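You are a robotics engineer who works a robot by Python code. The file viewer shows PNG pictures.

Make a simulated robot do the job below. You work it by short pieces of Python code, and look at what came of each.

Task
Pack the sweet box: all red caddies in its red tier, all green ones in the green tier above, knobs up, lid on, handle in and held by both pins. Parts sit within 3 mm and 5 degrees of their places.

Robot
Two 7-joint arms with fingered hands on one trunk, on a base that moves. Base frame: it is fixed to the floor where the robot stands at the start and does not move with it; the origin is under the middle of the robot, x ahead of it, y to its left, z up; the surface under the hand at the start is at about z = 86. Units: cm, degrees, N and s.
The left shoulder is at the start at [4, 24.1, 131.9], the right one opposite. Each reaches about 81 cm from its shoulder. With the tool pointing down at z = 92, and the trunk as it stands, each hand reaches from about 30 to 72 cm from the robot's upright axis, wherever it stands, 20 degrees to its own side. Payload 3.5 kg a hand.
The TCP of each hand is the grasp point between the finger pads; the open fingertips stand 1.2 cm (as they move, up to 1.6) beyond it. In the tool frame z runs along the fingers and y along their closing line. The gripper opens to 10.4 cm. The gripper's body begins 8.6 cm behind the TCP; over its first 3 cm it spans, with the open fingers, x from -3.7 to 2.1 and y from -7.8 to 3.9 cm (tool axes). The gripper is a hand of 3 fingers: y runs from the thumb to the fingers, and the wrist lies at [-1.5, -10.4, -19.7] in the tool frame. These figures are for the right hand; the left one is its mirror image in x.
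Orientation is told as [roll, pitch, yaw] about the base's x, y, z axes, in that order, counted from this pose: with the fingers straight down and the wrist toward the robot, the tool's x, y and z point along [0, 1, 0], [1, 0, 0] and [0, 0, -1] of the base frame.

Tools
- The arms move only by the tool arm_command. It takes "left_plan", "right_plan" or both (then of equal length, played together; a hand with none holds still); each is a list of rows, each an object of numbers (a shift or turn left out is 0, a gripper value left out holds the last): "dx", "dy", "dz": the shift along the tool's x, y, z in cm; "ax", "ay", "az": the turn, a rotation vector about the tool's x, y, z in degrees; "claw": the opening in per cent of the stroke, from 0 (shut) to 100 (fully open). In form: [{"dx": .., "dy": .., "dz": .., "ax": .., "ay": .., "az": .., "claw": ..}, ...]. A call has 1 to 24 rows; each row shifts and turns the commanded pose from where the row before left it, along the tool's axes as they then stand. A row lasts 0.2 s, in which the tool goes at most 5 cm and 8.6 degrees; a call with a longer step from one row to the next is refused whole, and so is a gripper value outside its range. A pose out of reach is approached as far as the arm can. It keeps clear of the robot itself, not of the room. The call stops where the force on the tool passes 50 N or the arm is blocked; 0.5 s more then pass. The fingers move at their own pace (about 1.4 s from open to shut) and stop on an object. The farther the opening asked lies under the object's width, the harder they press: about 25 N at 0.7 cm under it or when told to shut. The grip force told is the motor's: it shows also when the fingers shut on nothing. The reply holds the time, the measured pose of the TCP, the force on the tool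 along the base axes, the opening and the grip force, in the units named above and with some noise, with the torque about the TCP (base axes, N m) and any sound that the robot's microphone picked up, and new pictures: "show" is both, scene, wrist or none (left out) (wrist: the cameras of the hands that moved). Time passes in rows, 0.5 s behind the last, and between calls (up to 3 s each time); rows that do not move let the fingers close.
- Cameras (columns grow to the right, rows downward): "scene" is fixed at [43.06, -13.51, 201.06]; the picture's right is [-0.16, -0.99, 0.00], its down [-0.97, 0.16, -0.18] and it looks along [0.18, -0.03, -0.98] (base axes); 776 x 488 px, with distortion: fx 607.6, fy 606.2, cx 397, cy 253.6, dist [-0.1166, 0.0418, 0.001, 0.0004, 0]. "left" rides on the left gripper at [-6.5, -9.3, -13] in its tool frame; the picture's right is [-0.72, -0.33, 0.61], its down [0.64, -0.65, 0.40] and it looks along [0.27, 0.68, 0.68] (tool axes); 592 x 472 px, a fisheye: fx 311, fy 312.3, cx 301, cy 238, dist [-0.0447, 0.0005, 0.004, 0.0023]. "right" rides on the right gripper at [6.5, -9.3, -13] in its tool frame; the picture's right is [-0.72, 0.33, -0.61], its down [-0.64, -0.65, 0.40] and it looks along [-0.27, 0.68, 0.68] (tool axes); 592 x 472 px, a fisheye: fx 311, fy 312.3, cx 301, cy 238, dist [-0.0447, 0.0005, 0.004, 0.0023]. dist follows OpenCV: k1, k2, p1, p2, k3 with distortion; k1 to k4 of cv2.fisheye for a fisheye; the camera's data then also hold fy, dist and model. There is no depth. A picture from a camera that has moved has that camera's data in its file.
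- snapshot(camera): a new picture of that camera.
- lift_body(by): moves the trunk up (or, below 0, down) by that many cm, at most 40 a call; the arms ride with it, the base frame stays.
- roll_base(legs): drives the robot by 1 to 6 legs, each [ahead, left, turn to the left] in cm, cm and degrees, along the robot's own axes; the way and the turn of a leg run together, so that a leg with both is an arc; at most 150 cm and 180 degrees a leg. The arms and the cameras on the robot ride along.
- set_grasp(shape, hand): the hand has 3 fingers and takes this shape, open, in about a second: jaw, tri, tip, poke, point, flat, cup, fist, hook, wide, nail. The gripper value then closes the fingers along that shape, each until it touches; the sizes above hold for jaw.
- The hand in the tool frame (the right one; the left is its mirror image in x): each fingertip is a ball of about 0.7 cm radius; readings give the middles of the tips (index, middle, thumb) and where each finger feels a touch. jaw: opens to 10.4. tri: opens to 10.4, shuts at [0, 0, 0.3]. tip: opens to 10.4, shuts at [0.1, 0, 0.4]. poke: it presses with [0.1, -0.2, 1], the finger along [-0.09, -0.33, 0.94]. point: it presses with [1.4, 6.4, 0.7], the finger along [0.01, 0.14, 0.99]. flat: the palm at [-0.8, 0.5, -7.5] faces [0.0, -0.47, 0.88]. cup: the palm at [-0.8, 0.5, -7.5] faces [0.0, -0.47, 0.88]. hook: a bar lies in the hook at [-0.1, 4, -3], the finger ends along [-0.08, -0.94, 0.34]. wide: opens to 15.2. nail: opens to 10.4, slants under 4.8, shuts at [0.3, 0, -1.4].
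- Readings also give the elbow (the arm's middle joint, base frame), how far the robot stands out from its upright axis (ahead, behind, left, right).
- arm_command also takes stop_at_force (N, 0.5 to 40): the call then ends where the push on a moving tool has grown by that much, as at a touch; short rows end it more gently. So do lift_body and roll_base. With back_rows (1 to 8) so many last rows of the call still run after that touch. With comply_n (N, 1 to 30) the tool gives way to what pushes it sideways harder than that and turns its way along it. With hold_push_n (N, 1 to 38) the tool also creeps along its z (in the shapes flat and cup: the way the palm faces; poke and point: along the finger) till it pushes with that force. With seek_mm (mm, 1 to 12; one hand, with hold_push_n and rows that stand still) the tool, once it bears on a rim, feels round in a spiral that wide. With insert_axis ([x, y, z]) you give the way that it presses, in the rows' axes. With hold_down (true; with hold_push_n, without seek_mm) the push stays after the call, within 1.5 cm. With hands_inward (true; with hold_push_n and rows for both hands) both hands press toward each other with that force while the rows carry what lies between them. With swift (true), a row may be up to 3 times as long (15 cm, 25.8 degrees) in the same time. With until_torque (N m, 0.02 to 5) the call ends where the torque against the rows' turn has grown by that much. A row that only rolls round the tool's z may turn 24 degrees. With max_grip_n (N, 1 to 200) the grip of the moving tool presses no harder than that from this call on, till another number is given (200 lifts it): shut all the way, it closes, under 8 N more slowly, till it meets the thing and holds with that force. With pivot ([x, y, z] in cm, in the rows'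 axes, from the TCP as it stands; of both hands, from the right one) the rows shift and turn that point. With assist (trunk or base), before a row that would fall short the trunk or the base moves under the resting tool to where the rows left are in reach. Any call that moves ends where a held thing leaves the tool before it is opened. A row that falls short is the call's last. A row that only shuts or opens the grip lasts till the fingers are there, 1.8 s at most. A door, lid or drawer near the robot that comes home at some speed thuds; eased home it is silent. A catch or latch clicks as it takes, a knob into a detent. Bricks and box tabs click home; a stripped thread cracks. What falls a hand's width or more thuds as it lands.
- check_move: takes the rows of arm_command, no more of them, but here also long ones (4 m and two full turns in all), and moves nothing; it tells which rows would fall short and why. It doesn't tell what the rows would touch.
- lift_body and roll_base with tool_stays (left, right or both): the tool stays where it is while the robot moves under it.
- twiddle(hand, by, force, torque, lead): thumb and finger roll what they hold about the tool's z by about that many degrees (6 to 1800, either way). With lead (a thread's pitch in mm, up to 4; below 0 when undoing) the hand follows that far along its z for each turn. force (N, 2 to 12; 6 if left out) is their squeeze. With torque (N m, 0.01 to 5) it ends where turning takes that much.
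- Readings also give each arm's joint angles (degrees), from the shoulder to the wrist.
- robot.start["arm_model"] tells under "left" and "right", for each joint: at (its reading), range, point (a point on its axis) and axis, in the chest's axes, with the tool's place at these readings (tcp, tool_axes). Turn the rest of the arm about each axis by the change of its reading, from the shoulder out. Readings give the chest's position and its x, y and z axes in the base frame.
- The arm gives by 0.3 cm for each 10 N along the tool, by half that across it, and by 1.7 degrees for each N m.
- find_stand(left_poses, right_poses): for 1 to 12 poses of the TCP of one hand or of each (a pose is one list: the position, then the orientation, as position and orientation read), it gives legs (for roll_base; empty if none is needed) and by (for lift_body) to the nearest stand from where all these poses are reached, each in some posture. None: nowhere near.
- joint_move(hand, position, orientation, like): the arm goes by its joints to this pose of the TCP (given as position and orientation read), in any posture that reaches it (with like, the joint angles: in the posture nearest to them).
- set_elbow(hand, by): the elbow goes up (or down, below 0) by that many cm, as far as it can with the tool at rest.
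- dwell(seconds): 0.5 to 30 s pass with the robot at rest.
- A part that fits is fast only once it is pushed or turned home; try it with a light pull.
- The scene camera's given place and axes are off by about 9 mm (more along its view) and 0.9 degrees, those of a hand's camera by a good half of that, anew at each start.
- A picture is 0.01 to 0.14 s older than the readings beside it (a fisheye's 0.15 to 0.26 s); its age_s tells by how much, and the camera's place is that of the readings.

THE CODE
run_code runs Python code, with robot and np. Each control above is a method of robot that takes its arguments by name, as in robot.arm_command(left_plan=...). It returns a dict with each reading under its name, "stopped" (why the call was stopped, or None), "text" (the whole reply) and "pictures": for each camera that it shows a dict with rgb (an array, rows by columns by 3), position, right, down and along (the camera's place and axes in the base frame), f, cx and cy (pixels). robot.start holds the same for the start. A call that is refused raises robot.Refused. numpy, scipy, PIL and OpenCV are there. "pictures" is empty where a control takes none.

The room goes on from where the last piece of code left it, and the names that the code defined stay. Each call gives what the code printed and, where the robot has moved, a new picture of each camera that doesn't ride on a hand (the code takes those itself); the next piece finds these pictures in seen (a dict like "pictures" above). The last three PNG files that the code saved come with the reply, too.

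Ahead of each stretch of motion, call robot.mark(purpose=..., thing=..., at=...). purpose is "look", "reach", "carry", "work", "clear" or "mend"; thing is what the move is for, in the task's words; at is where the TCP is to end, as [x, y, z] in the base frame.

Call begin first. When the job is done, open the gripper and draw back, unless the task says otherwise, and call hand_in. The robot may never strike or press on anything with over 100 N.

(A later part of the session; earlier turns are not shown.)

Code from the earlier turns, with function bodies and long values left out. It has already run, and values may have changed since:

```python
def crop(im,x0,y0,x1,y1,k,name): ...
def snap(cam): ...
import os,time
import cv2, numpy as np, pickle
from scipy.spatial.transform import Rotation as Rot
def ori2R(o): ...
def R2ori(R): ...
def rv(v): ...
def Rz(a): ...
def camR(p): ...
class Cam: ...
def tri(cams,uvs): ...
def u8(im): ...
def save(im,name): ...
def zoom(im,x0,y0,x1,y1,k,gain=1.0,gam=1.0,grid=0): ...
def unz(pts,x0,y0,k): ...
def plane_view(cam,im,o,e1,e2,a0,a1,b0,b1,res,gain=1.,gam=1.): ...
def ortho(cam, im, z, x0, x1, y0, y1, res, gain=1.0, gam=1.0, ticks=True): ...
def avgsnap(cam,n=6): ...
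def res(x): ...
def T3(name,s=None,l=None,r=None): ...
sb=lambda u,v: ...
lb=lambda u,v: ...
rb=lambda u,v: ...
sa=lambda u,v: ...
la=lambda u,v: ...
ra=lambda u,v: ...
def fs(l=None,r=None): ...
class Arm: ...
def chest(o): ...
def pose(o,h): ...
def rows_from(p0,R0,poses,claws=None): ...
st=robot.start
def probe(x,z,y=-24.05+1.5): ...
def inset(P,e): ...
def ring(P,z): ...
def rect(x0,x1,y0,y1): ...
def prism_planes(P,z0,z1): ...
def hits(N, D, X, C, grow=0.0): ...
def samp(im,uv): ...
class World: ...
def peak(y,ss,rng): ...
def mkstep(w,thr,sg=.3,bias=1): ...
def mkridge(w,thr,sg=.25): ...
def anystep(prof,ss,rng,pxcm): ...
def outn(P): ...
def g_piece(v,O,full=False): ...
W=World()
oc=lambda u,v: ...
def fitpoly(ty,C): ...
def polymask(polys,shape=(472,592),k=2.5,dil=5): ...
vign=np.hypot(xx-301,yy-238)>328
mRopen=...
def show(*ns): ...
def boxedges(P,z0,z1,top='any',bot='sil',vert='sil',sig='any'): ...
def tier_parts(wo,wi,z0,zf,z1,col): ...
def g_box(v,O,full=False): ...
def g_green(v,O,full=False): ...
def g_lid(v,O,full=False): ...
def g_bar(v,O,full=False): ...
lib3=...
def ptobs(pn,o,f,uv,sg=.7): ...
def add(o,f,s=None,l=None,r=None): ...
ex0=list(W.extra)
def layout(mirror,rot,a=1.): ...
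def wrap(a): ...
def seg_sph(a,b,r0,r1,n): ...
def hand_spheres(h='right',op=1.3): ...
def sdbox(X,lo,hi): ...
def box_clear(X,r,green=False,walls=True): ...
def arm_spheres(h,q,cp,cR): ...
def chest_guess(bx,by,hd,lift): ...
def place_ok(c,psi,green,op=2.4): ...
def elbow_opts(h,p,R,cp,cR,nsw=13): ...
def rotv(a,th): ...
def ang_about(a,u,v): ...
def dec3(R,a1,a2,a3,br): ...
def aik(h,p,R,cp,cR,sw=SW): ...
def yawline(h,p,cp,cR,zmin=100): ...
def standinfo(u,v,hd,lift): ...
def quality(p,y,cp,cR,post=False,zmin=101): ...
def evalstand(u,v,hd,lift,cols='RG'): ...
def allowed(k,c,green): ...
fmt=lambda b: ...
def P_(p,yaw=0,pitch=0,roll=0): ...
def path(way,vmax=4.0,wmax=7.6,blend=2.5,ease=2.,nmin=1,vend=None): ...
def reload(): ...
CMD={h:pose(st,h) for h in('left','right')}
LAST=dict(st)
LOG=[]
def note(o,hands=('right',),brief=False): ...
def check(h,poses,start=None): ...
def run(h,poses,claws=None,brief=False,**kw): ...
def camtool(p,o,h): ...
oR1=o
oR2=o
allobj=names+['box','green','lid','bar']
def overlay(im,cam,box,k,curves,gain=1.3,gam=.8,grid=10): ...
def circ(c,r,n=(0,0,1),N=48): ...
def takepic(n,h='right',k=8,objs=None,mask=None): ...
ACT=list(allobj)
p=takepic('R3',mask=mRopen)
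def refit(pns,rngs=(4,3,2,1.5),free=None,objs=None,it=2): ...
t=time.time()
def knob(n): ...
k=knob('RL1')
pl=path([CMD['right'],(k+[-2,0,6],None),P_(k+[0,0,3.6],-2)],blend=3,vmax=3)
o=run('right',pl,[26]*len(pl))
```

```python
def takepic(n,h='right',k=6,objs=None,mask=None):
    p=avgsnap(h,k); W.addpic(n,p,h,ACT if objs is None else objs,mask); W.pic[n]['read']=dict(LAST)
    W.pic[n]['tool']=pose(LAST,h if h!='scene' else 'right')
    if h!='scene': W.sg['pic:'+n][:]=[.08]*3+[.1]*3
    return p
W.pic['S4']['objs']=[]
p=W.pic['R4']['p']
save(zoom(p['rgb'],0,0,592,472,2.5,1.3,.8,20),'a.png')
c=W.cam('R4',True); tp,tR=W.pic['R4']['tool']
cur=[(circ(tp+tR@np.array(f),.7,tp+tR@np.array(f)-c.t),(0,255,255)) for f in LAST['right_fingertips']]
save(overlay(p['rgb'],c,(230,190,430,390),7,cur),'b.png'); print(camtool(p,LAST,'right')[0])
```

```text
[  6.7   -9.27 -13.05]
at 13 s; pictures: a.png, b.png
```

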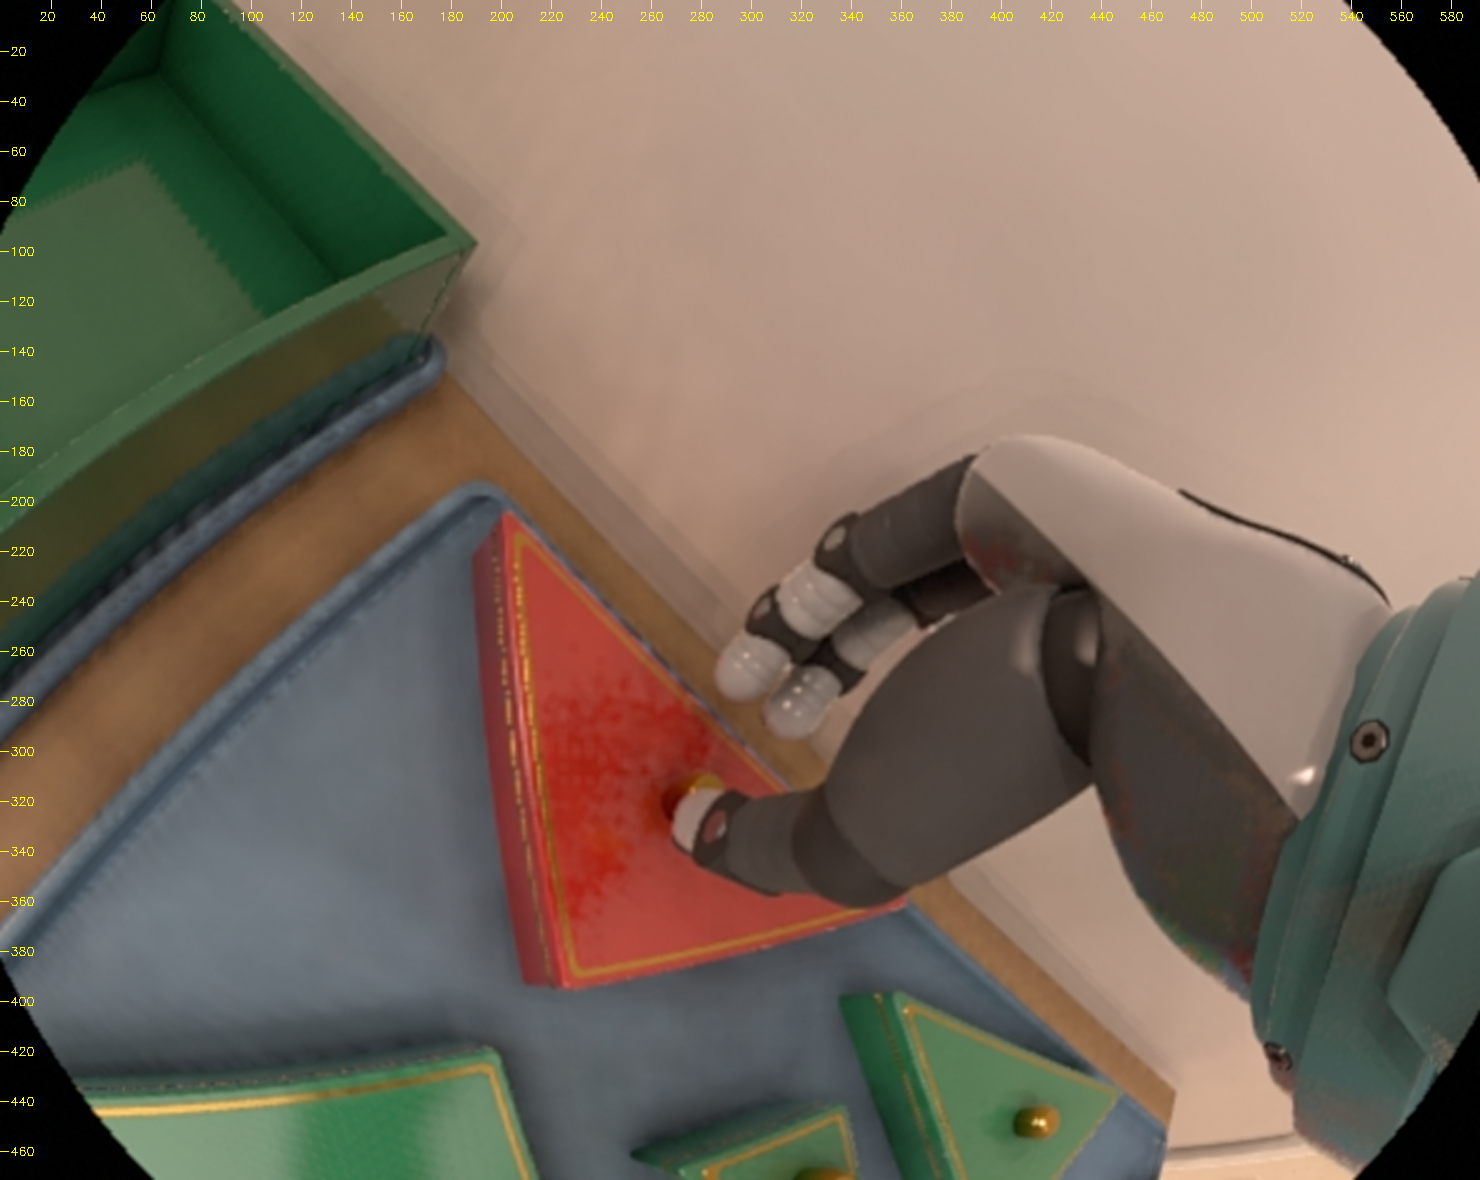

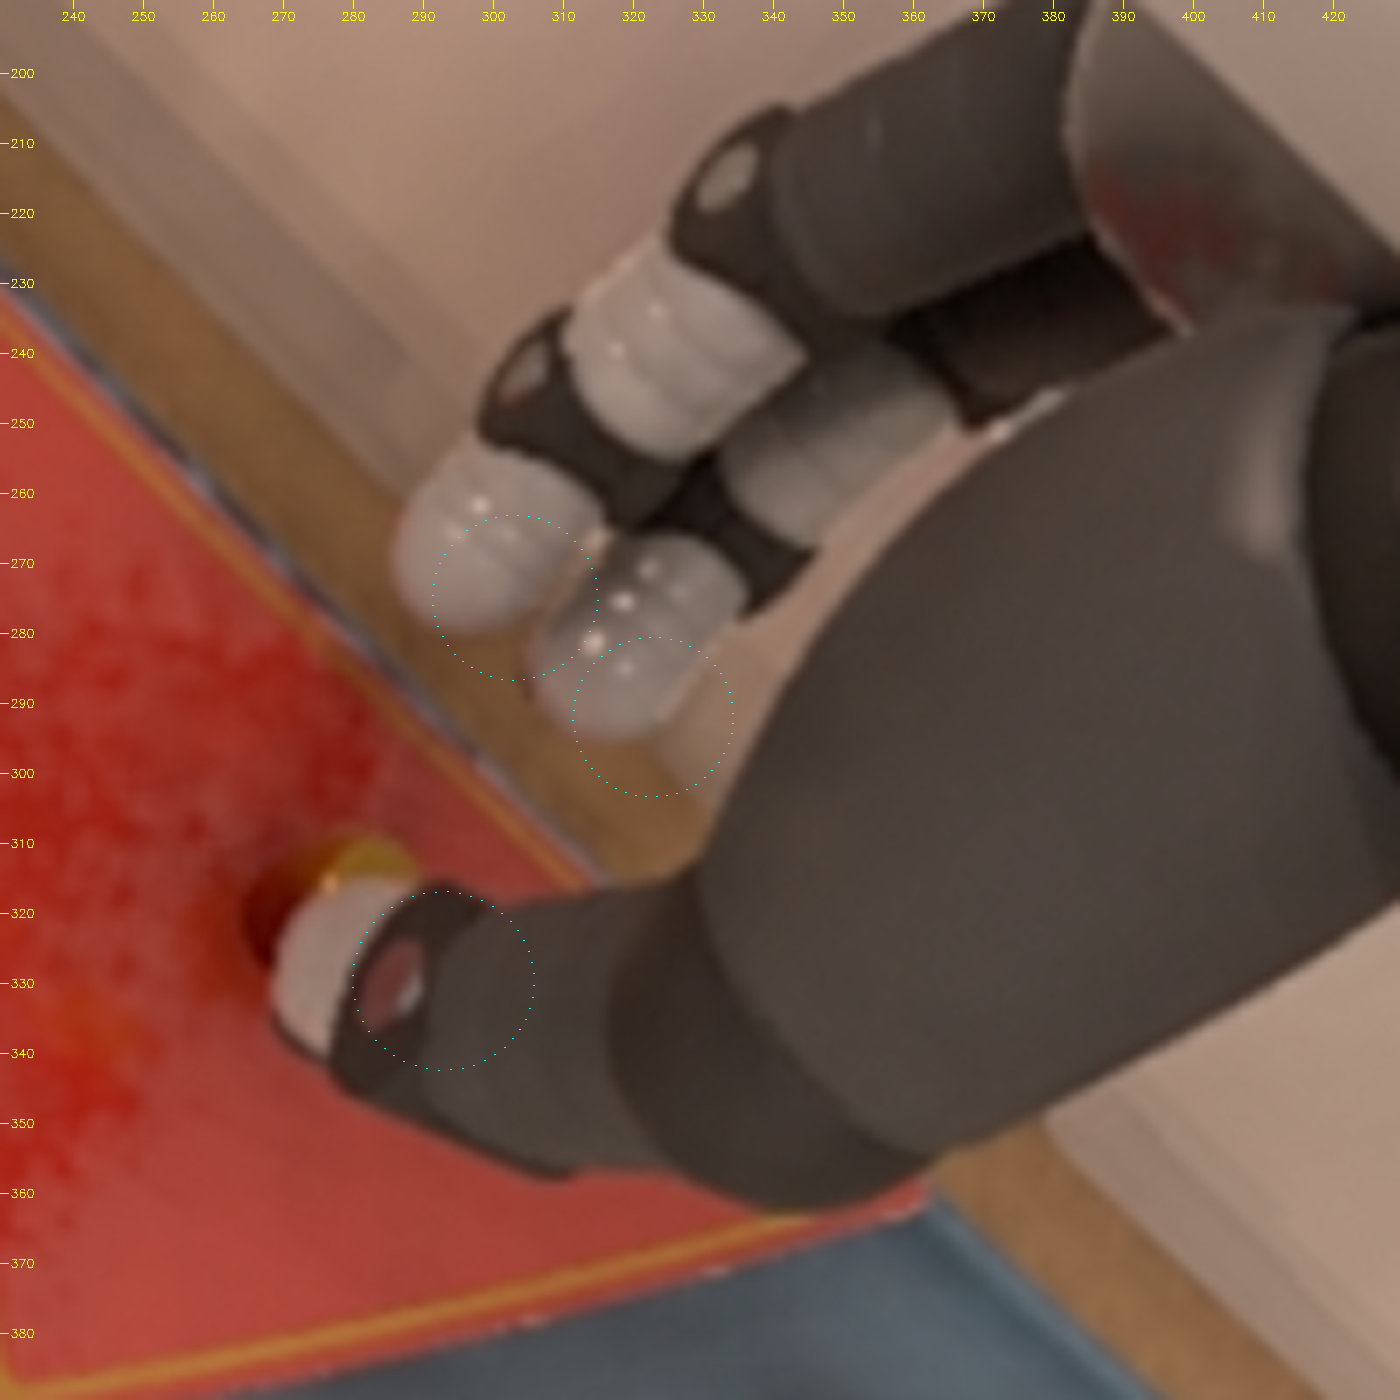

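```python
reads={'L0':st,'R0':st,'L1':LOG[0],'R1':oR1,'L2':oR1,'R2':oR2,'R3':W.pic['R3']['read'],'R4':W.pic['R4']['read']}
MIR=np.diag([-1,1,1.])
aa=[];BB=[]
for pn,o_ in reads.items():
    h=W.pic[pn]['cam']; a,B=camtool(W.pic[pn]['p'],o_,h)
    if h=='left': a=MIR@a;B=MIR@B@MIR
    aa.append(a);BB.append(B)
Bm=Rot.from_matrix(BB).mean().as_matrix(); print(np.array(aa),np.mean(aa,0),np.degrees((Rot.from_matrix(Bm).inv()*Rot.from_matrix(BB)).as_rotvec())); print(Bm.round(4))
MOUNT={'right':(np.array([6.5,-9.3,-13.03]),Bm),'left':(np.array([-6.5,-9.3,-13.03]),MIR@Bm@MIR)}
def toolfromcam(p,h):
    a,B=MOUNT[h]; R=camR(p)@B.T; return np.array(p['position'])-R@a,R
def setpic(pn,o_,wc=.5):
    P=W.pic[pn]; h=P['cam']; p1,R1_=pose(o_,h); p2,R2_=toolfromcam(P['p'],h)
    tp=p1*(1-wc)+p2*wc; tR=Rot.from_matrix([R1_,R2_]).mean([1-wc+1e-9,wc+1e-9]).as_matrix(); a,B=MOUNT[h]
    c0=Cam(P['p']); c0.t=tp+tR@a; c0.R=tR@B; P['c0']=c0; P['tool']=(tp,tR); P['read']=o_
m4=polymask([[(715,670),(750,598),(815,545),(850,512),(1000,432),(1060,435),(1200,490),(1350,555),(1480,575),(1480,1180),(1290,1180),(1250,990),(1150,910),(1090,790),(900,905),(770,898),(695,868),(670,830),(690,790),(815,788),(830,735),(790,742),(760,705),(730,702)]])|vign
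W.pic['R4']['mask']=m4
tipobs={'R2':[(317,228.5),(333,245),(256,390)],'R4':[(297.5,268),(316.5,284),(281.5,327.5)]}
def tipres(pn):
    def f(s):
        tp,tR=s.pic[pn]['tool']; X=tp+np.array(s.pic[pn]['read']['right_fingertips'])@tR.T
        return ((s.cam(pn,True).proj(X)-tipobs[pn])/np.array([2.,2.,3.5])[:,None]).ravel()
    return f,['cam:right']
W.extra=ex0+[tipres('R2'),tipres('R4')]
for wc in(0,1,.5):
    for pn,o_ in reads.items(): setpic(pn,o_,wc)
    W.solve(it=3)
    if wc==0: refit(['R4'],(5,3,2,1.5),free=['pic:R4']); W.solve(it=2)
    print('wc',wc,'cam',W.v['cam:right'],'tips',np.r_[W.extra[1][0](W),W.extra[2][0](W)].round(1),'chi',sum((W.v['pic:'+p]**2).sum() for p in reads))
    print(np.array([W.v['pic:'+p] for p in reads]))
show('piece','ztray','pose:RL1')
```

```text
[[  6.31  -9.21 -13.05]
 [  6.55  -9.29 -12.98]
 [  6.45  -9.17 -13.03]
 [  6.49  -9.44 -13.01]
 [  6.66  -9.27 -12.94]
 [  6.42  -9.34 -13.07]
 [  6.52  -9.33 -13.13]
 [  6.7   -9.27 -13.05]] [  6.51  -9.29 -13.03] [[-0.01 -0.07  0.03]
 [-0.04 -0.05 -0.06]
 [ 0.07  0.01 -0.  ]
 [ 0.1   0.06  0.13]
 [-0.05 -0.02  0.1 ]
 [-0.08 -0.06  0.04]
 [ 0.02  0.02 -0.1 ]
 [ 0.    0.12 -0.14]]
[[-0.72 -0.64 -0.27]
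 [ 0.33 -0.65  0.68]
 [-0.61  0.4   0.68]]
wc 0 cam [-0.29  0.01 -0.47  0.36  0.08 -0.38] tips [-1.3 -1.1  0.3 -0.7  0.2  0.3  0.3  0.9  0.7  1.4  1.7 -1.2] chi 0.8416883065236285
[[-0.1   0.06 -0.08 -0.1   0.16 -0.05]
 [-0.01  0.07 -0.03 -0.17  0.01 -0.08]
 [ 0.11 -0.11  0.05  0.09 -0.07  0.19]
 [-0.09  0.12 -0.16  0.04  0.24  0.06]
 [-0.    0.03 -0.02  0.04 -0.05 -0.1 ]
 [-0.02  0.07  0.15 -0.19  0.12  0.05]
 [ 0.02 -0.23  0.09 -0.09  0.02 -0.  ]
 [ 0.01 -0.03 -0.07  0.46 -0.41 -0.06]]
wc 1 cam [-0.31 -0.04 -0.38  0.24  0.17 -0.31] tips [-1.3 -1.1  0.3 -0.7  0.2  0.6  0.3  1.   0.7  1.6  1.7 -1. ] chi 0.3037721392911691
[[-0.08  0.05 -0.06 -0.09  0.12 -0.04]
 [ 0.01  0.03 -0.06 -0.05  0.02 -0.05]
 [ 0.14 -0.13  0.05  0.05 -0.02  0.16]
 [-0.05  0.07 -0.12  0.05  0.14 -0.09]
 [-0.05  0.06 -0.03  0.07 -0.06 -0.07]
 [-0.04  0.02  0.1  -0.03  0.12 -0.02]
 [ 0.01 -0.11  0.05 -0.01 -0.05  0.07]
 [-0.02 -0.05  0.02  0.08 -0.23  0.07]]
wc 0.5 cam [-0.32 -0.04 -0.5   0.24  0.17 -0.33] tips [-1.3 -1.   0.3 -0.7  0.3  0.3  0.4  1.   0.7  1.5  1.8 -1.1] chi 0.34688239948909144
[[-0.11  0.07 -0.08 -0.09  0.13 -0.05]
 [ 0.    0.05 -0.04 -0.07 -0.01 -0.06]
 [ 0.14 -0.14  0.05  0.07 -0.04  0.18]
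 [-0.07  0.1  -0.15  0.08  0.17 -0.02]
 [-0.02  0.04 -0.02  0.05 -0.05 -0.09]
 [-0.02  0.05  0.11 -0.07  0.09  0.01]
 [ 0.04 -0.13  0.03 -0.01 -0.05  0.03]
 [-0.05 -0.1   0.03  0.1  -0.21  0.02]]
piece [18.08  0.07  0.34  2.54] +- [0.04 0.01 0.   0.01]
ztray [86.21] +- [0.13]
pose:RL1 [ 91.38 -30.46   0.    82.58   0.     0.  ] +- [0.12 0.08 0.   0.09 0.   0.  ]
at 13 s; pictures: none, as the robot has not moved
```

```python
lib3=lib3.replace("c.R=c0.R@rv(d[3:]); return c","c.R=c0.R@rv(d[3:]); k=s.v['int:'+P['cam']]; c.fx=c0.fx*(1+k[0]/100); c.fy=c0.fy*(1+k[0]/100); c.cx=c0.cx+k[1]; c.cy=c0.cy+k[2]; return c")
lib3=lib3.replace("['cam:'+s.pic[pn]['cam'],'pic:'+pn,","['cam:'+s.pic[pn]['cam'],'int:'+s.pic[pn]['cam'],'pic:'+pn,")
open('lib3.py','w').write(lib3); reload()
for c_ in('scene','left','right'): W.par('int:'+c_,[0,0,0],[.4,1,1])
W.extra=ex0+[(tipres('R2')[0],['cam:right','int:right']),(tipres('R4')[0],['cam:right','int:right'])]
for pn,o_ in reads.items(): setpic(pn,o_,1)
W.solve(it=2); refit(list(W.pic),(1.5,))
print('tips',np.r_[W.extra[1][0](W),W.extra[2][0](W)].round(1),'chi',sum((W.v['pic:'+p]**2).sum() for p in reads))
print(np.array([W.v['pic:'+p] for p in reads]))
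show('cam:right','cam:left','cam:scene','int:right','int:left','int:scene','piece','ztray','pose:RL1','tier','bias:right')
print('tool',W.pic['R4']['tool'][0],R2ori(W.pic['R4']['tool'][1]),'cmd',CMD['right'][0],'knob',knob('RL1'))
c=W.cam('R4',True); tp,tR=W.pic['R4']['tool']
cur=[(circ(tp+tR@np.array(f),.7,tp+tR@np.array(f)-c.t),(0,255,255)) for f in LAST['right_fingertips']]
save(overlay(W.pic['R4']['im'],c,(230,190,430,390),6,cur),'b.png'); save(W.draw('R4',(0,100,470,472),3),'a.png')
```

```text
tips [-1.4 -1.   0.2 -0.7  0.3  0.5  0.3  1.1  0.7  1.6  1.7 -1. ] chi 0.26713587216808604
[[-0.08  0.06 -0.05 -0.06  0.12 -0.03]
 [-0.    0.03 -0.05 -0.04  0.01 -0.05]
 [ 0.17 -0.15  0.05  0.02 -0.04  0.15]
 [-0.05  0.07 -0.13  0.06  0.12 -0.1 ]
 [-0.07  0.06 -0.03  0.07 -0.07 -0.08]
 [-0.04  0.02  0.09 -0.02  0.09 -0.02]
 [ 0.04 -0.09  0.03  0.02 -0.08  0.07]
 [-0.05 -0.08  0.05  0.01 -0.13  0.08]]
cam:right [-0.32 -0.06 -0.43  0.14  0.27 -0.29] +- [0.06 0.06 0.15 0.08 0.07 0.07]
cam:left [ 0.28 -0.34 -0.5   0.31  0.09  0.37] +- [0.12 0.1  0.14 0.11 0.11 0.08]
cam:scene [ 0.28 -0.64  0.29 -0.07 -0.52  0.79] +- [0.13 0.14 0.34 0.08 0.07 0.07]
int:right [-0.04  0.3   0.32] +- [0.05 0.27 0.32]
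int:left [-0.26 -1.23 -0.54] +- [0.12 0.53 0.47]
int:scene [ 0.08  0.32 -0.05] +- [0.28 0.8  0.87]
piece [18.1   0.07  0.34  2.54] +- [0.04 0.01 0.   0.01]
ztray [86.23] +- [0.13]
pose:RL1 [ 91.39 -30.48   0.    82.52   0.     0.  ] +- [0.12 0.08 0.   0.09 0.   0.  ]
tier [9.8  9.08] +- [0.01 0.01]
bias:right [-0.38] +- [0.03]
tool [ 91.7 -30.1  92.2] [-0.28 -0.04 -1.75] cmd [ 91.57 -30.21  92.05] knob [ 91.39 -30.48  88.77]
at 13 s; pictures: b.png, a.png
```

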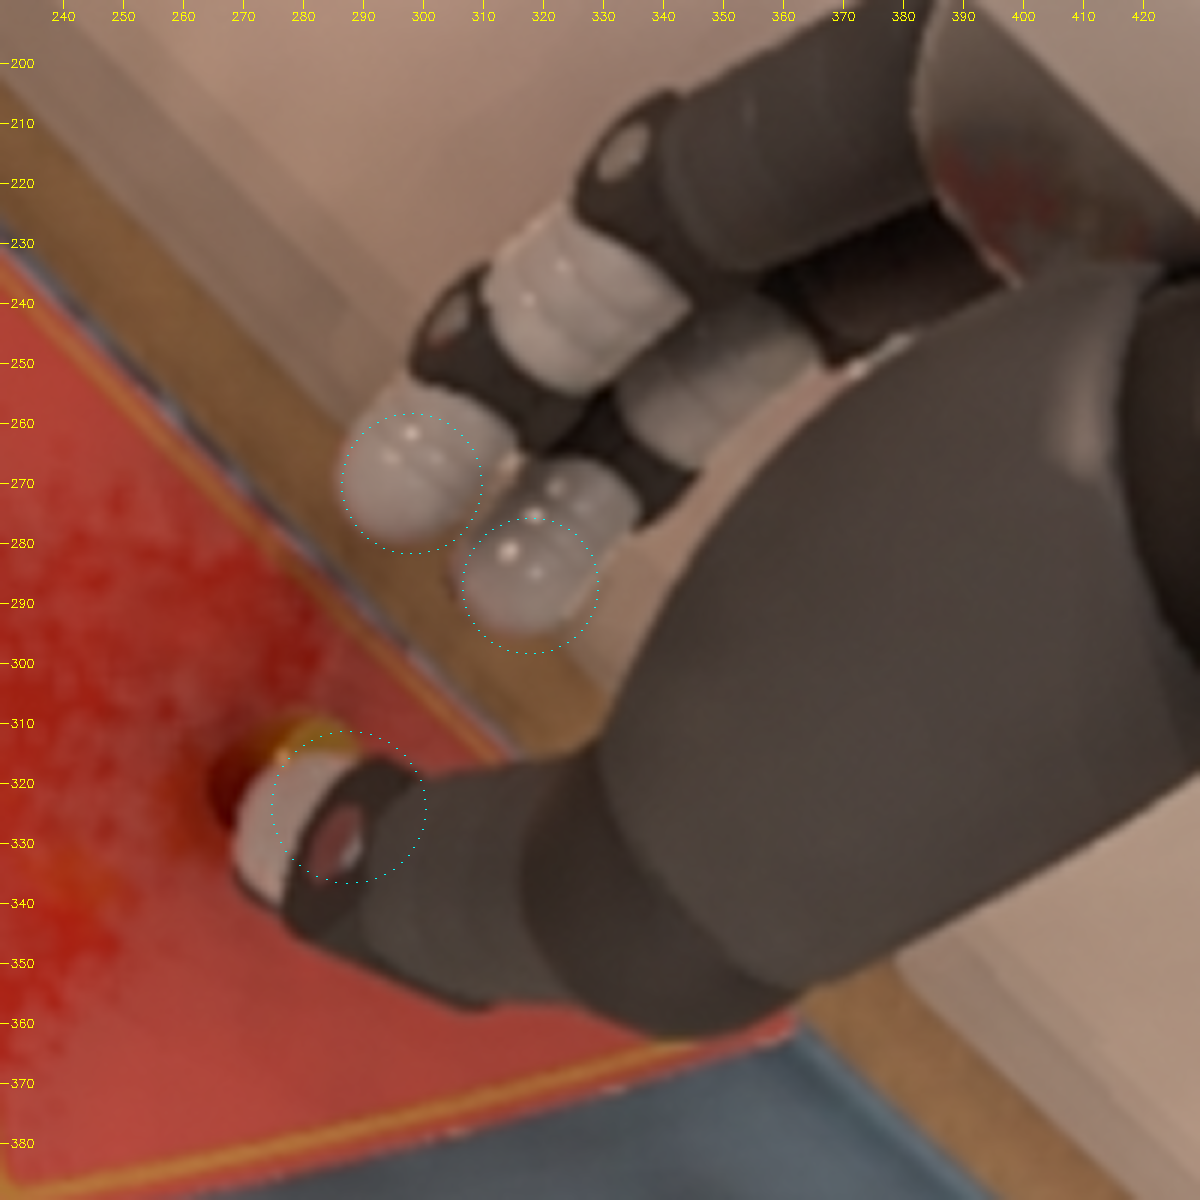

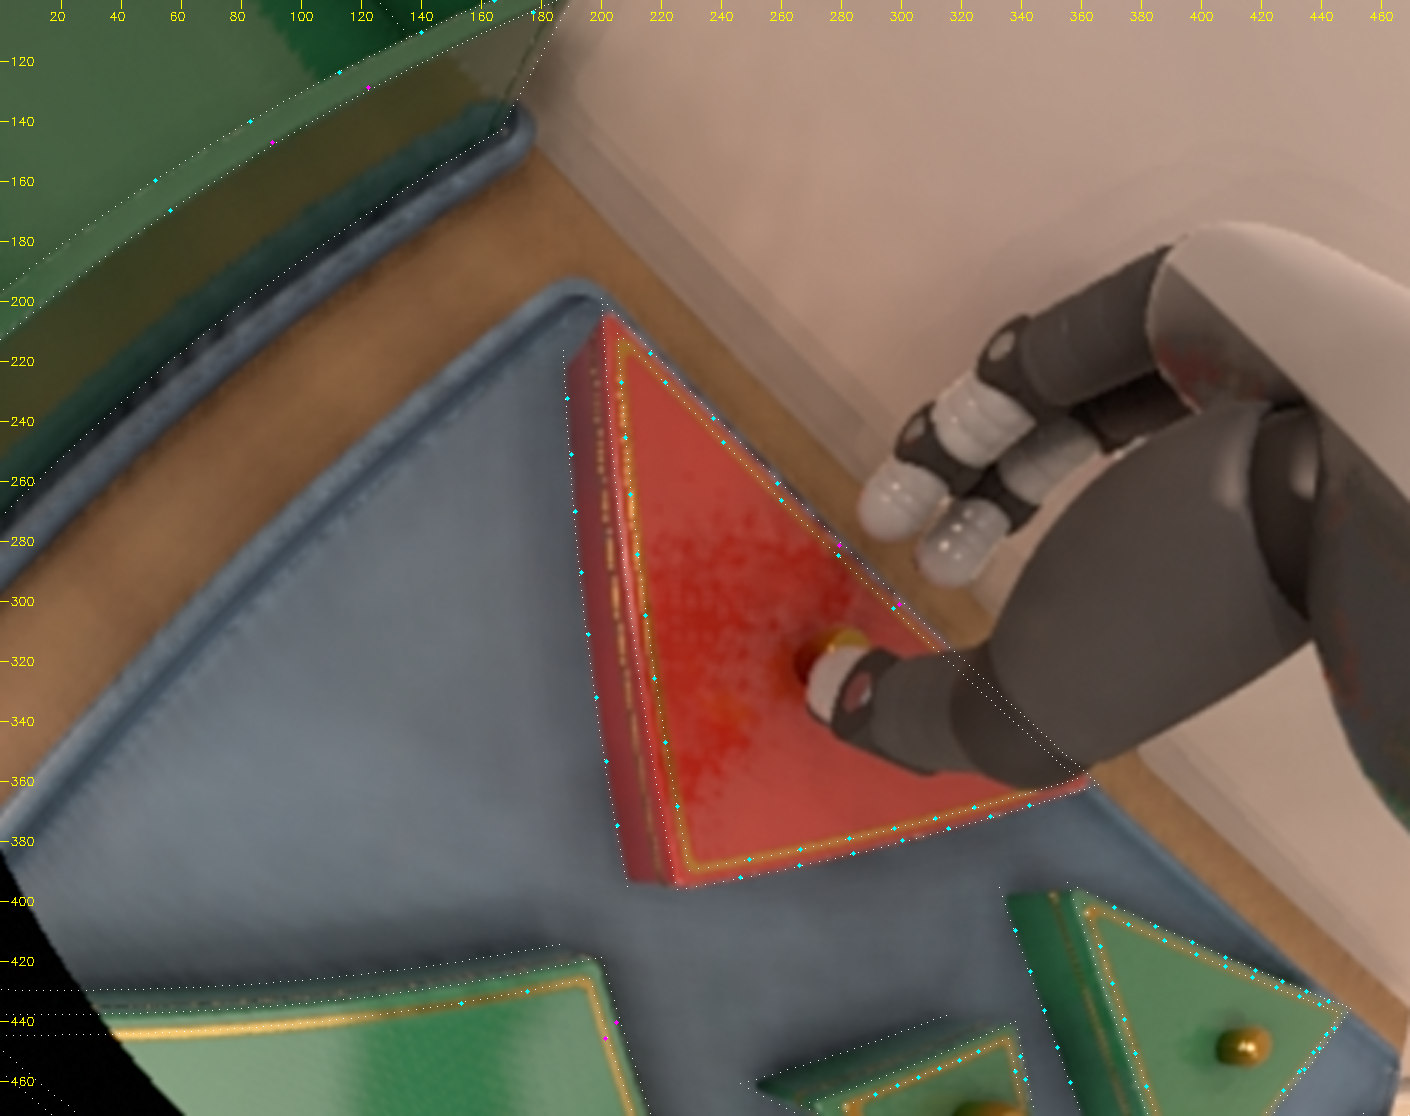

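```python
def truetool(pn):
    c=W.cam(pn); c0=W.cam(pn,True); tp,tR=W.pic[pn]['tool']; D=c.R@c0.R.T
    return c.t+D@(tp-c0.t),D@tR
tp,tR=truetool('R4'); print('true',tp,R2ori(tR),'cmd',CMD['right'][0])
off=CMD['right'][0]-tp; k=knob('RL1'); Rg=P_(k,-2)[1]
g=k+off-Rg@[-.03,.05,0]
pl=[(g+[0,0,z],Rg) for z in(3.0,2.2,1.6,1.35,1.2,1.1,1.0,.9,.8,.7,.6)]
o=run('right',pl,stop_at_force=2)
print(o['text'][:200])
p=takepic('R5',mask=m4); setpic('R5',dict(LAST),1); refit(['R5'],(4,2.5,1.5),free=['pic:R5'])
tp,tR=truetool('R5'); print('true',tp,R2ori(tR),'knob in tool',tR.T@(knob('RL1')-tp),W.v['pic:R5'])
save(W.draw('R5',(150,150,430,430),5),'a.png')
```

```text
true [ 91.76 -30.    92.14] [-0.13  0.01 -1.74] cmd [ 91.57 -30.21  92.05]
right t 14.7 pos [ 91.32 -30.63  90.58] ori [-0.1, 0.0, -1.8] err [0.17 0.02 1.3 ] [-0.1  0.   0.2] F [-0.6, -0.1, 0.0] T [0.03, 0.03, 0.0] open 2.51 grip 0.1
   q [63.5, 50.9, -38.3, 58.5, 46.3, -62.5, 22.2] elbow [53.72, -38.13, 108.24] tips [[0.86, 2.13, 0.36], [-0.91, 2.1, 0.45], [0.01, -2.06, 0.33]]
    right joints allow a turn about the tool's z of : [60.0, -40.0]
    stopped in row 5 (right hand) : the force on the tool changed by as much as was asked; the commanded pose now lies on the row's line, as far along as the tool got
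   STOPPED: stopped in row 5 (right hand): the force on the tool changed by as much as was asked; the commanded pose now lies on the row's line, as far along as the tool got
clock: 14.7
left_position: [31.65, 44.22, 109.02]
left_orientation: [-0.1, 0.1, 37.0]
left_force: [0.6, 0.7, 0.2]
left_ft_torque: [0.0, -0.03, 0.02]
left_opening: 10.36
left_grip_force: 0.0
left_shape
true [ 91.35 -30.43  90.44] [-0.15  0.03 -1.79] knob in tool [-0.04  0.05  1.67] [-0.06 -0.11  0.13  0.   -0.06 -0.  ]
at 15 s; pictures: scene, a.png
```

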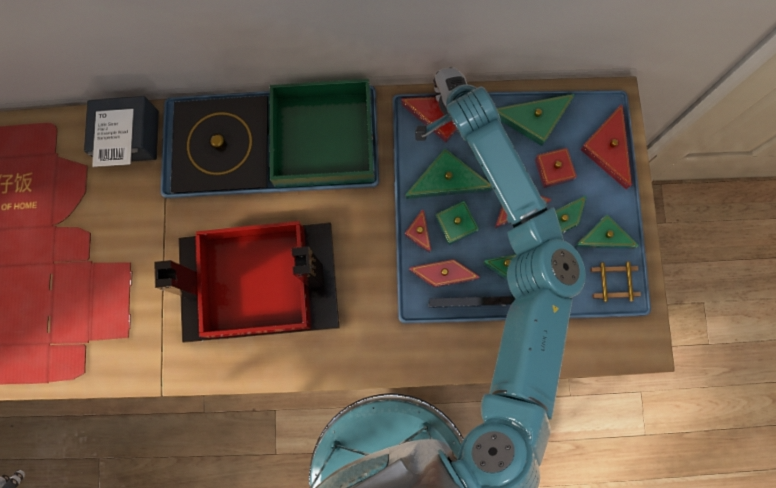

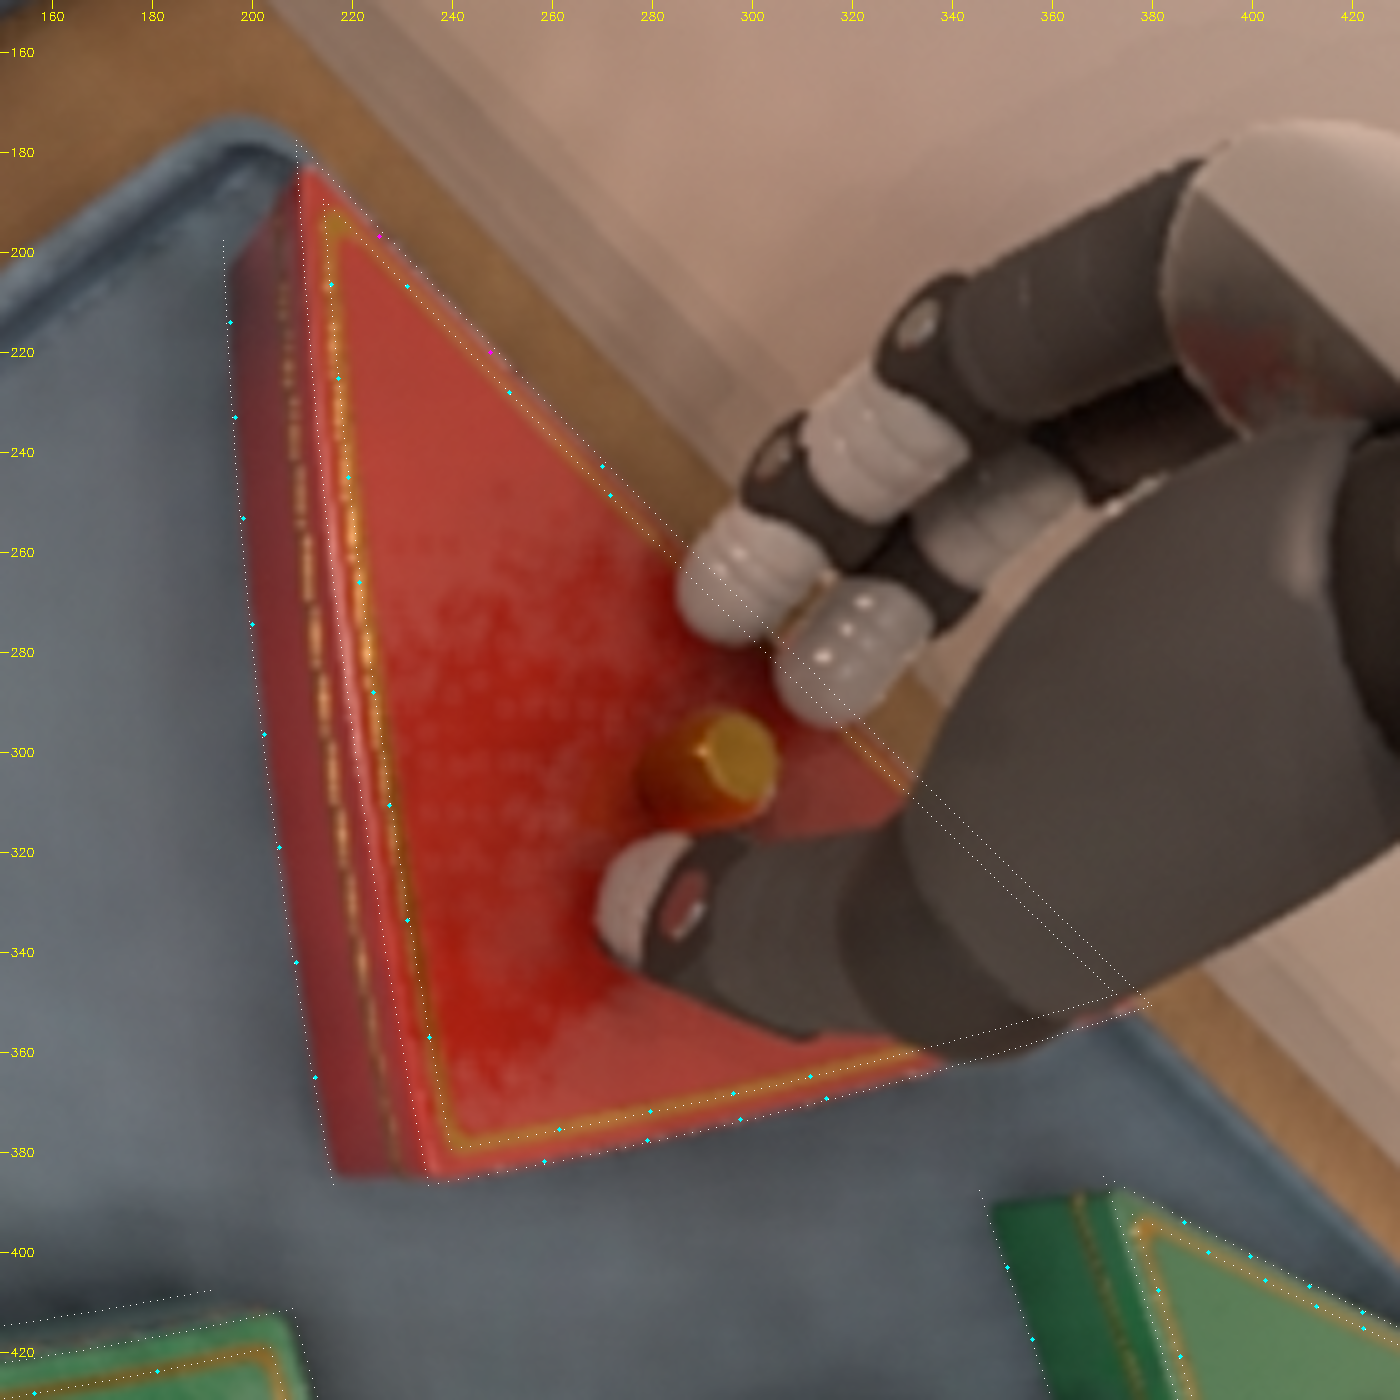

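```python
tipobs['R5']=[(297,266.5),(316.3,283.3),(281.5,329)]
W.extra=ex0+[(tipres(pn)[0],['cam:right','int:right']) for pn in('R2','R5')]
reads['R5']=W.pic['R5']['read']
W.solve(it=3); refit(['R4','R5'],(2,1.5))
print('tips',np.r_[W.extra[1][0](W),W.extra[2][0](W)].round(1))
print(np.array([W.v['pic:'+p] for p in reads]))
show('cam:right','int:right','piece','ztray','pose:RL1')
tp,tR=truetool('R5'); print('true',tp,R2ori(tR),'knob in tool',tR.T@(knob('RL1')-tp))
c=W.cam('R5',True); tp,tR=W.pic['R5']['tool']
cur=[(circ(tp+tR@np.array(f),.7,tp+tR@np.array(f)-c.t),(0,255,255)) for f in LAST['right_fingertips']]
save(overlay(W.pic['R5']['im'],c,(250,190,410,370),7,cur),'b.png')
```

```text
tips [-1.2 -0.7  0.4 -0.3  0.5  0.6  0.7  0.2  0.6  0.8  0.8  0.6]
[[-0.09  0.08 -0.05 -0.06  0.11 -0.03]
 [-0.    0.03 -0.05 -0.03  0.02 -0.04]
 [ 0.18 -0.16  0.05  0.02 -0.03  0.14]
 [-0.05  0.07 -0.13  0.07  0.13 -0.1 ]
 [-0.07  0.06 -0.03  0.07 -0.07 -0.08]
 [-0.03  0.01  0.08 -0.01  0.11 -0.02]
 [ 0.05 -0.05 -0.01  0.03 -0.07  0.07]
 [-0.03 -0.05  0.01 -0.02 -0.11  0.08]
 [-0.03 -0.07  0.08 -0.02 -0.08 -0.01]]
cam:right [-0.35 -0.11 -0.49  0.13  0.28 -0.29] +- [0.06 0.06 0.14 0.08 0.07 0.06]
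int:right [-0.05  0.37  0.31] +- [0.05 0.26 0.31]
piece [18.07  0.07  0.34  2.54] +- [0.03 0.01 0.   0.01]
ztray [86.33] +- [0.13]
pose:RL1 [ 91.3  -30.42   0.    82.49   0.     0.  ] +- [0.11 0.08 0.   0.08 0.   0.  ]
true [ 91.29 -30.46  90.47] [-0.14  0.06 -1.79] knob in tool [0.04 0.01 1.6 ]
at 15 s; pictures: b.png
```

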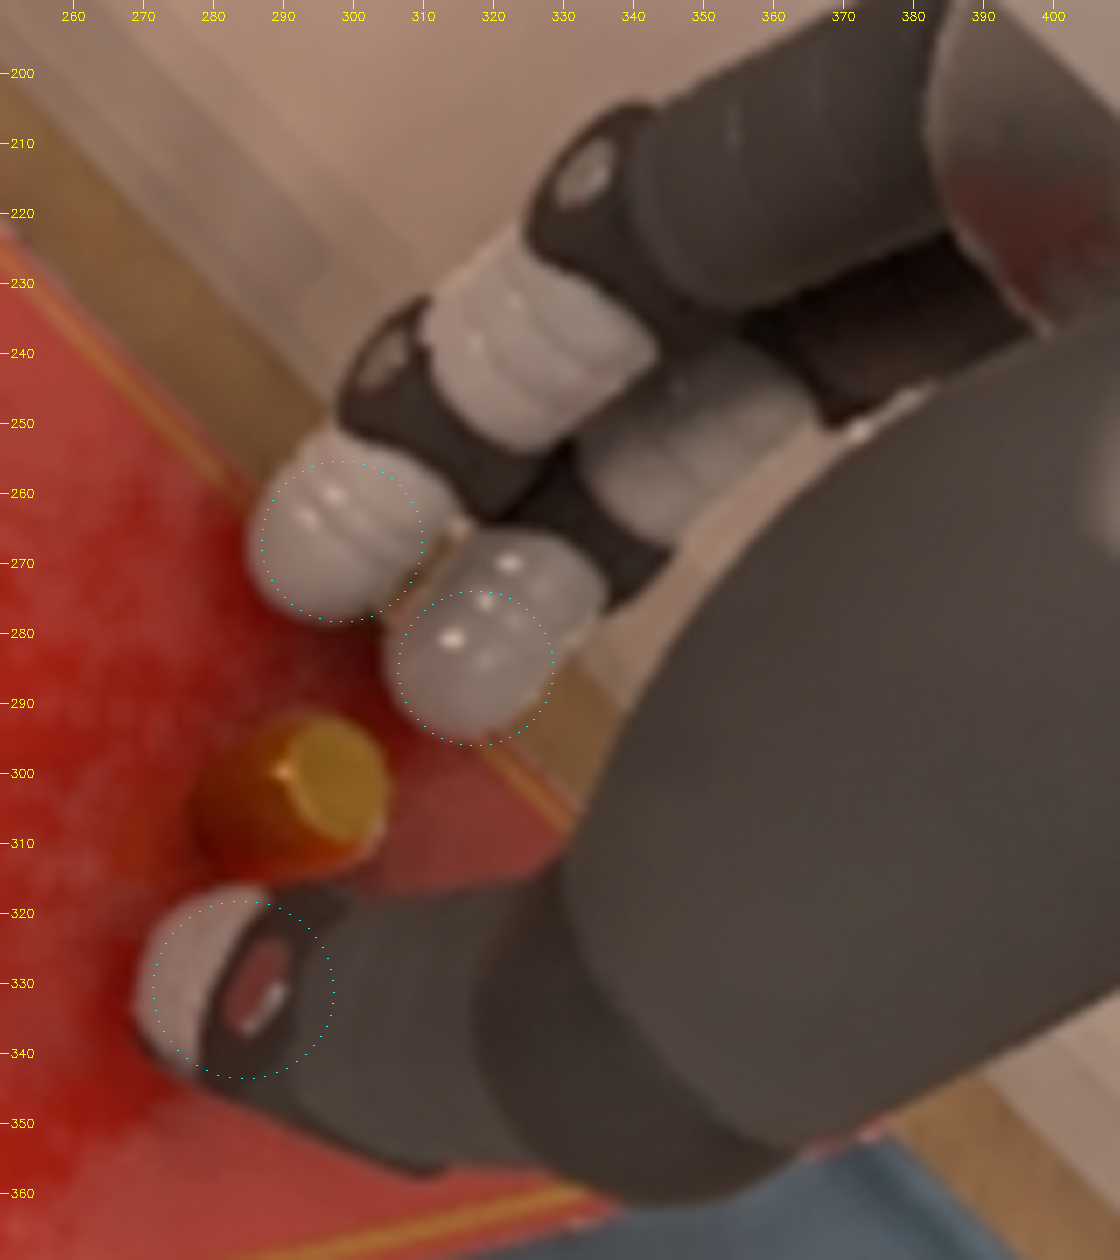

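```python
p0,Rg=CMD['right']; Rg=P_(p0,-2)[1]; CMD['right']=(p0,Rg)
pl=[(p0-[0,0,z],Rg) for z in np.arange(1,10)*.08]
o=run('right',pl,stop_at_force=3)
p=takepic('R6',mask=m4); setpic('R6',dict(LAST),1); refit(['R6'],(4,2.5,1.5),free=['pic:R6'])
tp,tR=truetool('R6'); print('true',tp,R2ori(tR),'knob in tool',tR.T@(knob('RL1')-tp),W.v['pic:R6'])
save(W.draw('R6',(220,190,420,380),6),'a.png')
```

```text
right t 15.9 pos [ 91.31 -30.67  90.58] ori [-0.1, 0.0, -1.8] err [-0.01 -0.04  0.72] [-0.1  0.   0.2] F [0.3, -0.4, 0.8] T [0.0, 0.04, -0.02] open 2.51 grip 0.1
   q [63.4, 50.9, -38.3, 58.5, 46.3, -62.5, 22.1] elbow [53.63, -38.0, 108.16] tips [[0.86, 2.13, 0.36], [-0.91, 2.1, 0.45], [0.01, -2.06, 0.33]]
    right_touch : [None, None, [0.35, -2.49, 1.21]]
    right joints allow a turn about the tool's z of : [60.0, -40.0]
    stopped in row 4 (right hand) : the force on the tool changed by as much as was asked; the commanded pose now lies on the row's line, as far along as the tool got
   STOPPED: stopped in row 4 (right hand): the force on the tool changed by as much as was asked; the commanded pose now lies on the row's line, as far along as the tool got
true [ 91.24 -30.5   90.47] [-0.16  0.08 -1.79] knob in tool [0.08 0.06 1.6 ] [-0.03 -0.05  0.05 -0.03 -0.08 -0.03]
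at 16 s; pictures: scene, a.png
```

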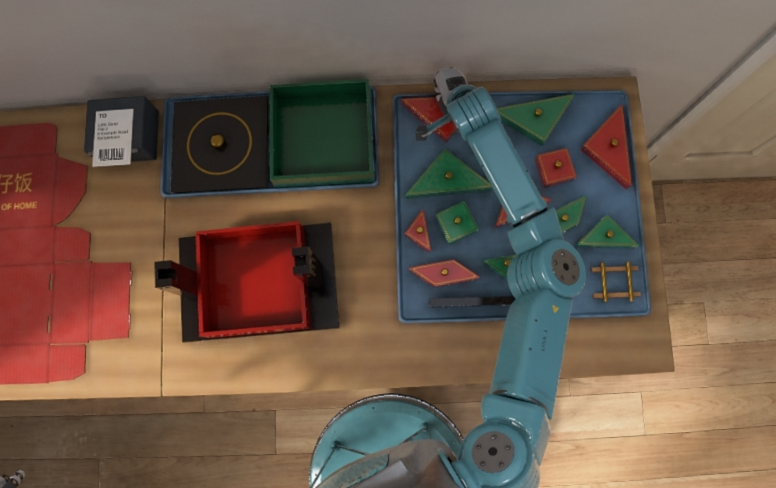

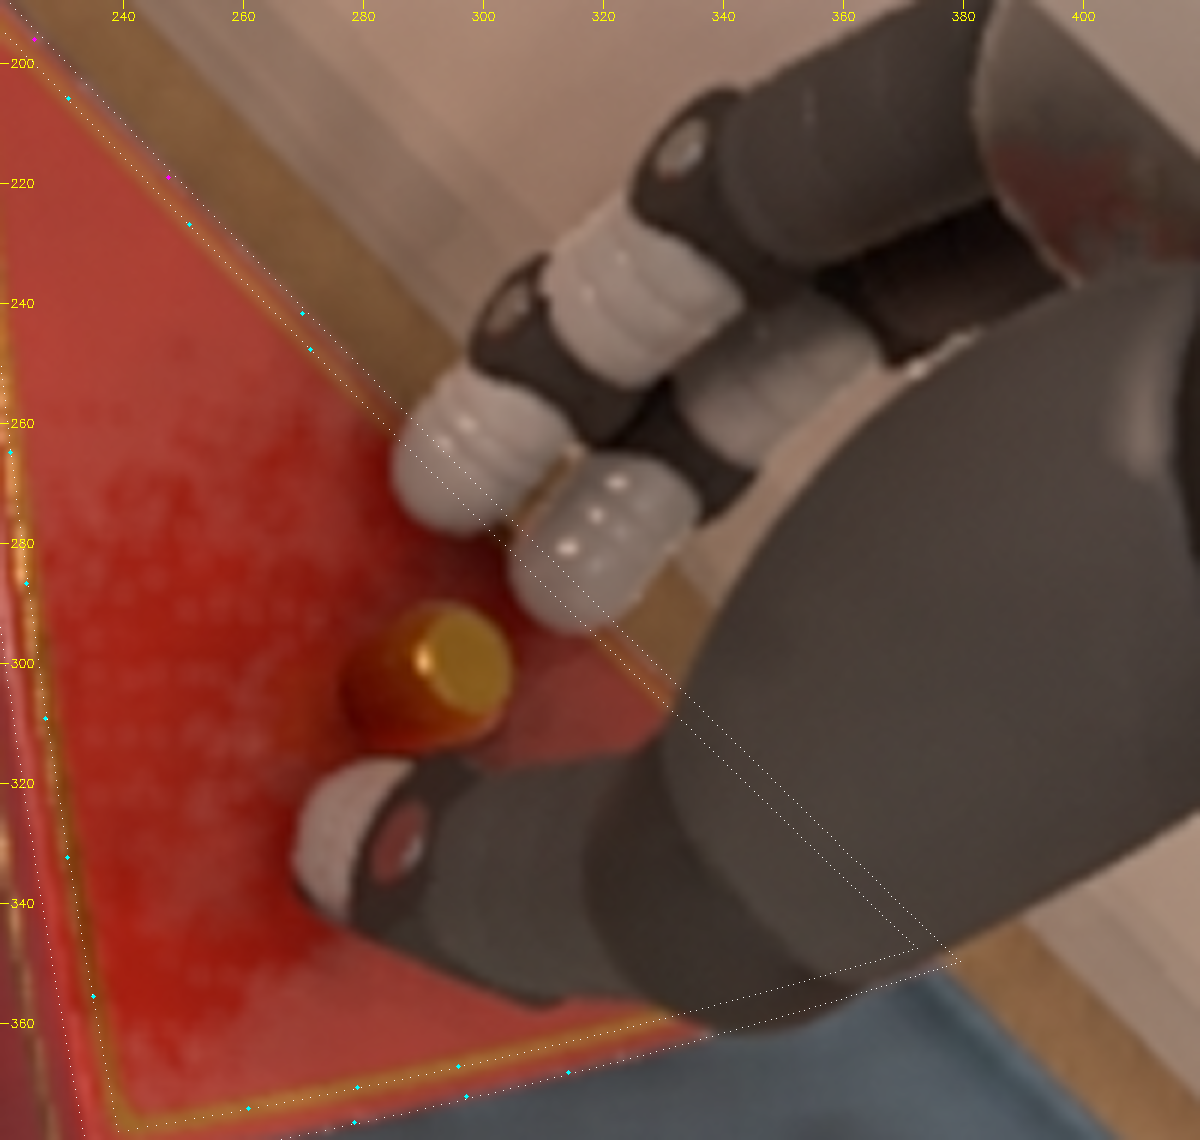

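```python
p0,_=CMD['right']; CMD['right']=(p0,Rg)
o=run('right',[(p0+[0,0,.03],Rg)],[0],max_grip_n=15)
p=takepic('R7',mask=m4); setpic('R7',dict(LAST),1)
save(zoom(p['rgb'],180,150,430,400,5,1.3,.8,20),'a.png')
```

```text
right t 16.8 pos [ 91.33 -30.68  90.62] ori [-0.1, -0.1, -1.8] err [ 0.02 -0.01  0.01] [-0.1 -0.1  0.2] F [0.2, 0.3, 0.3] T [0.03, -0.04, 0.0] open 0.79 grip 0.1
   q [63.4, 50.9, -38.2, 58.6, 46.3, -62.4, 22.2] elbow [53.54, -37.85, 108.09] tips [[0.86, 0.84, 0.53], [-1.0, 1.01, 0.42], [-0.03, -1.63, 0.28]]
    right_touch : [[0.54, 0.75, 0.79], None, None]
    right joints allow a turn about the tool's z of : [60.0, -40.0]
at 17 s; pictures: scene, a.png
```

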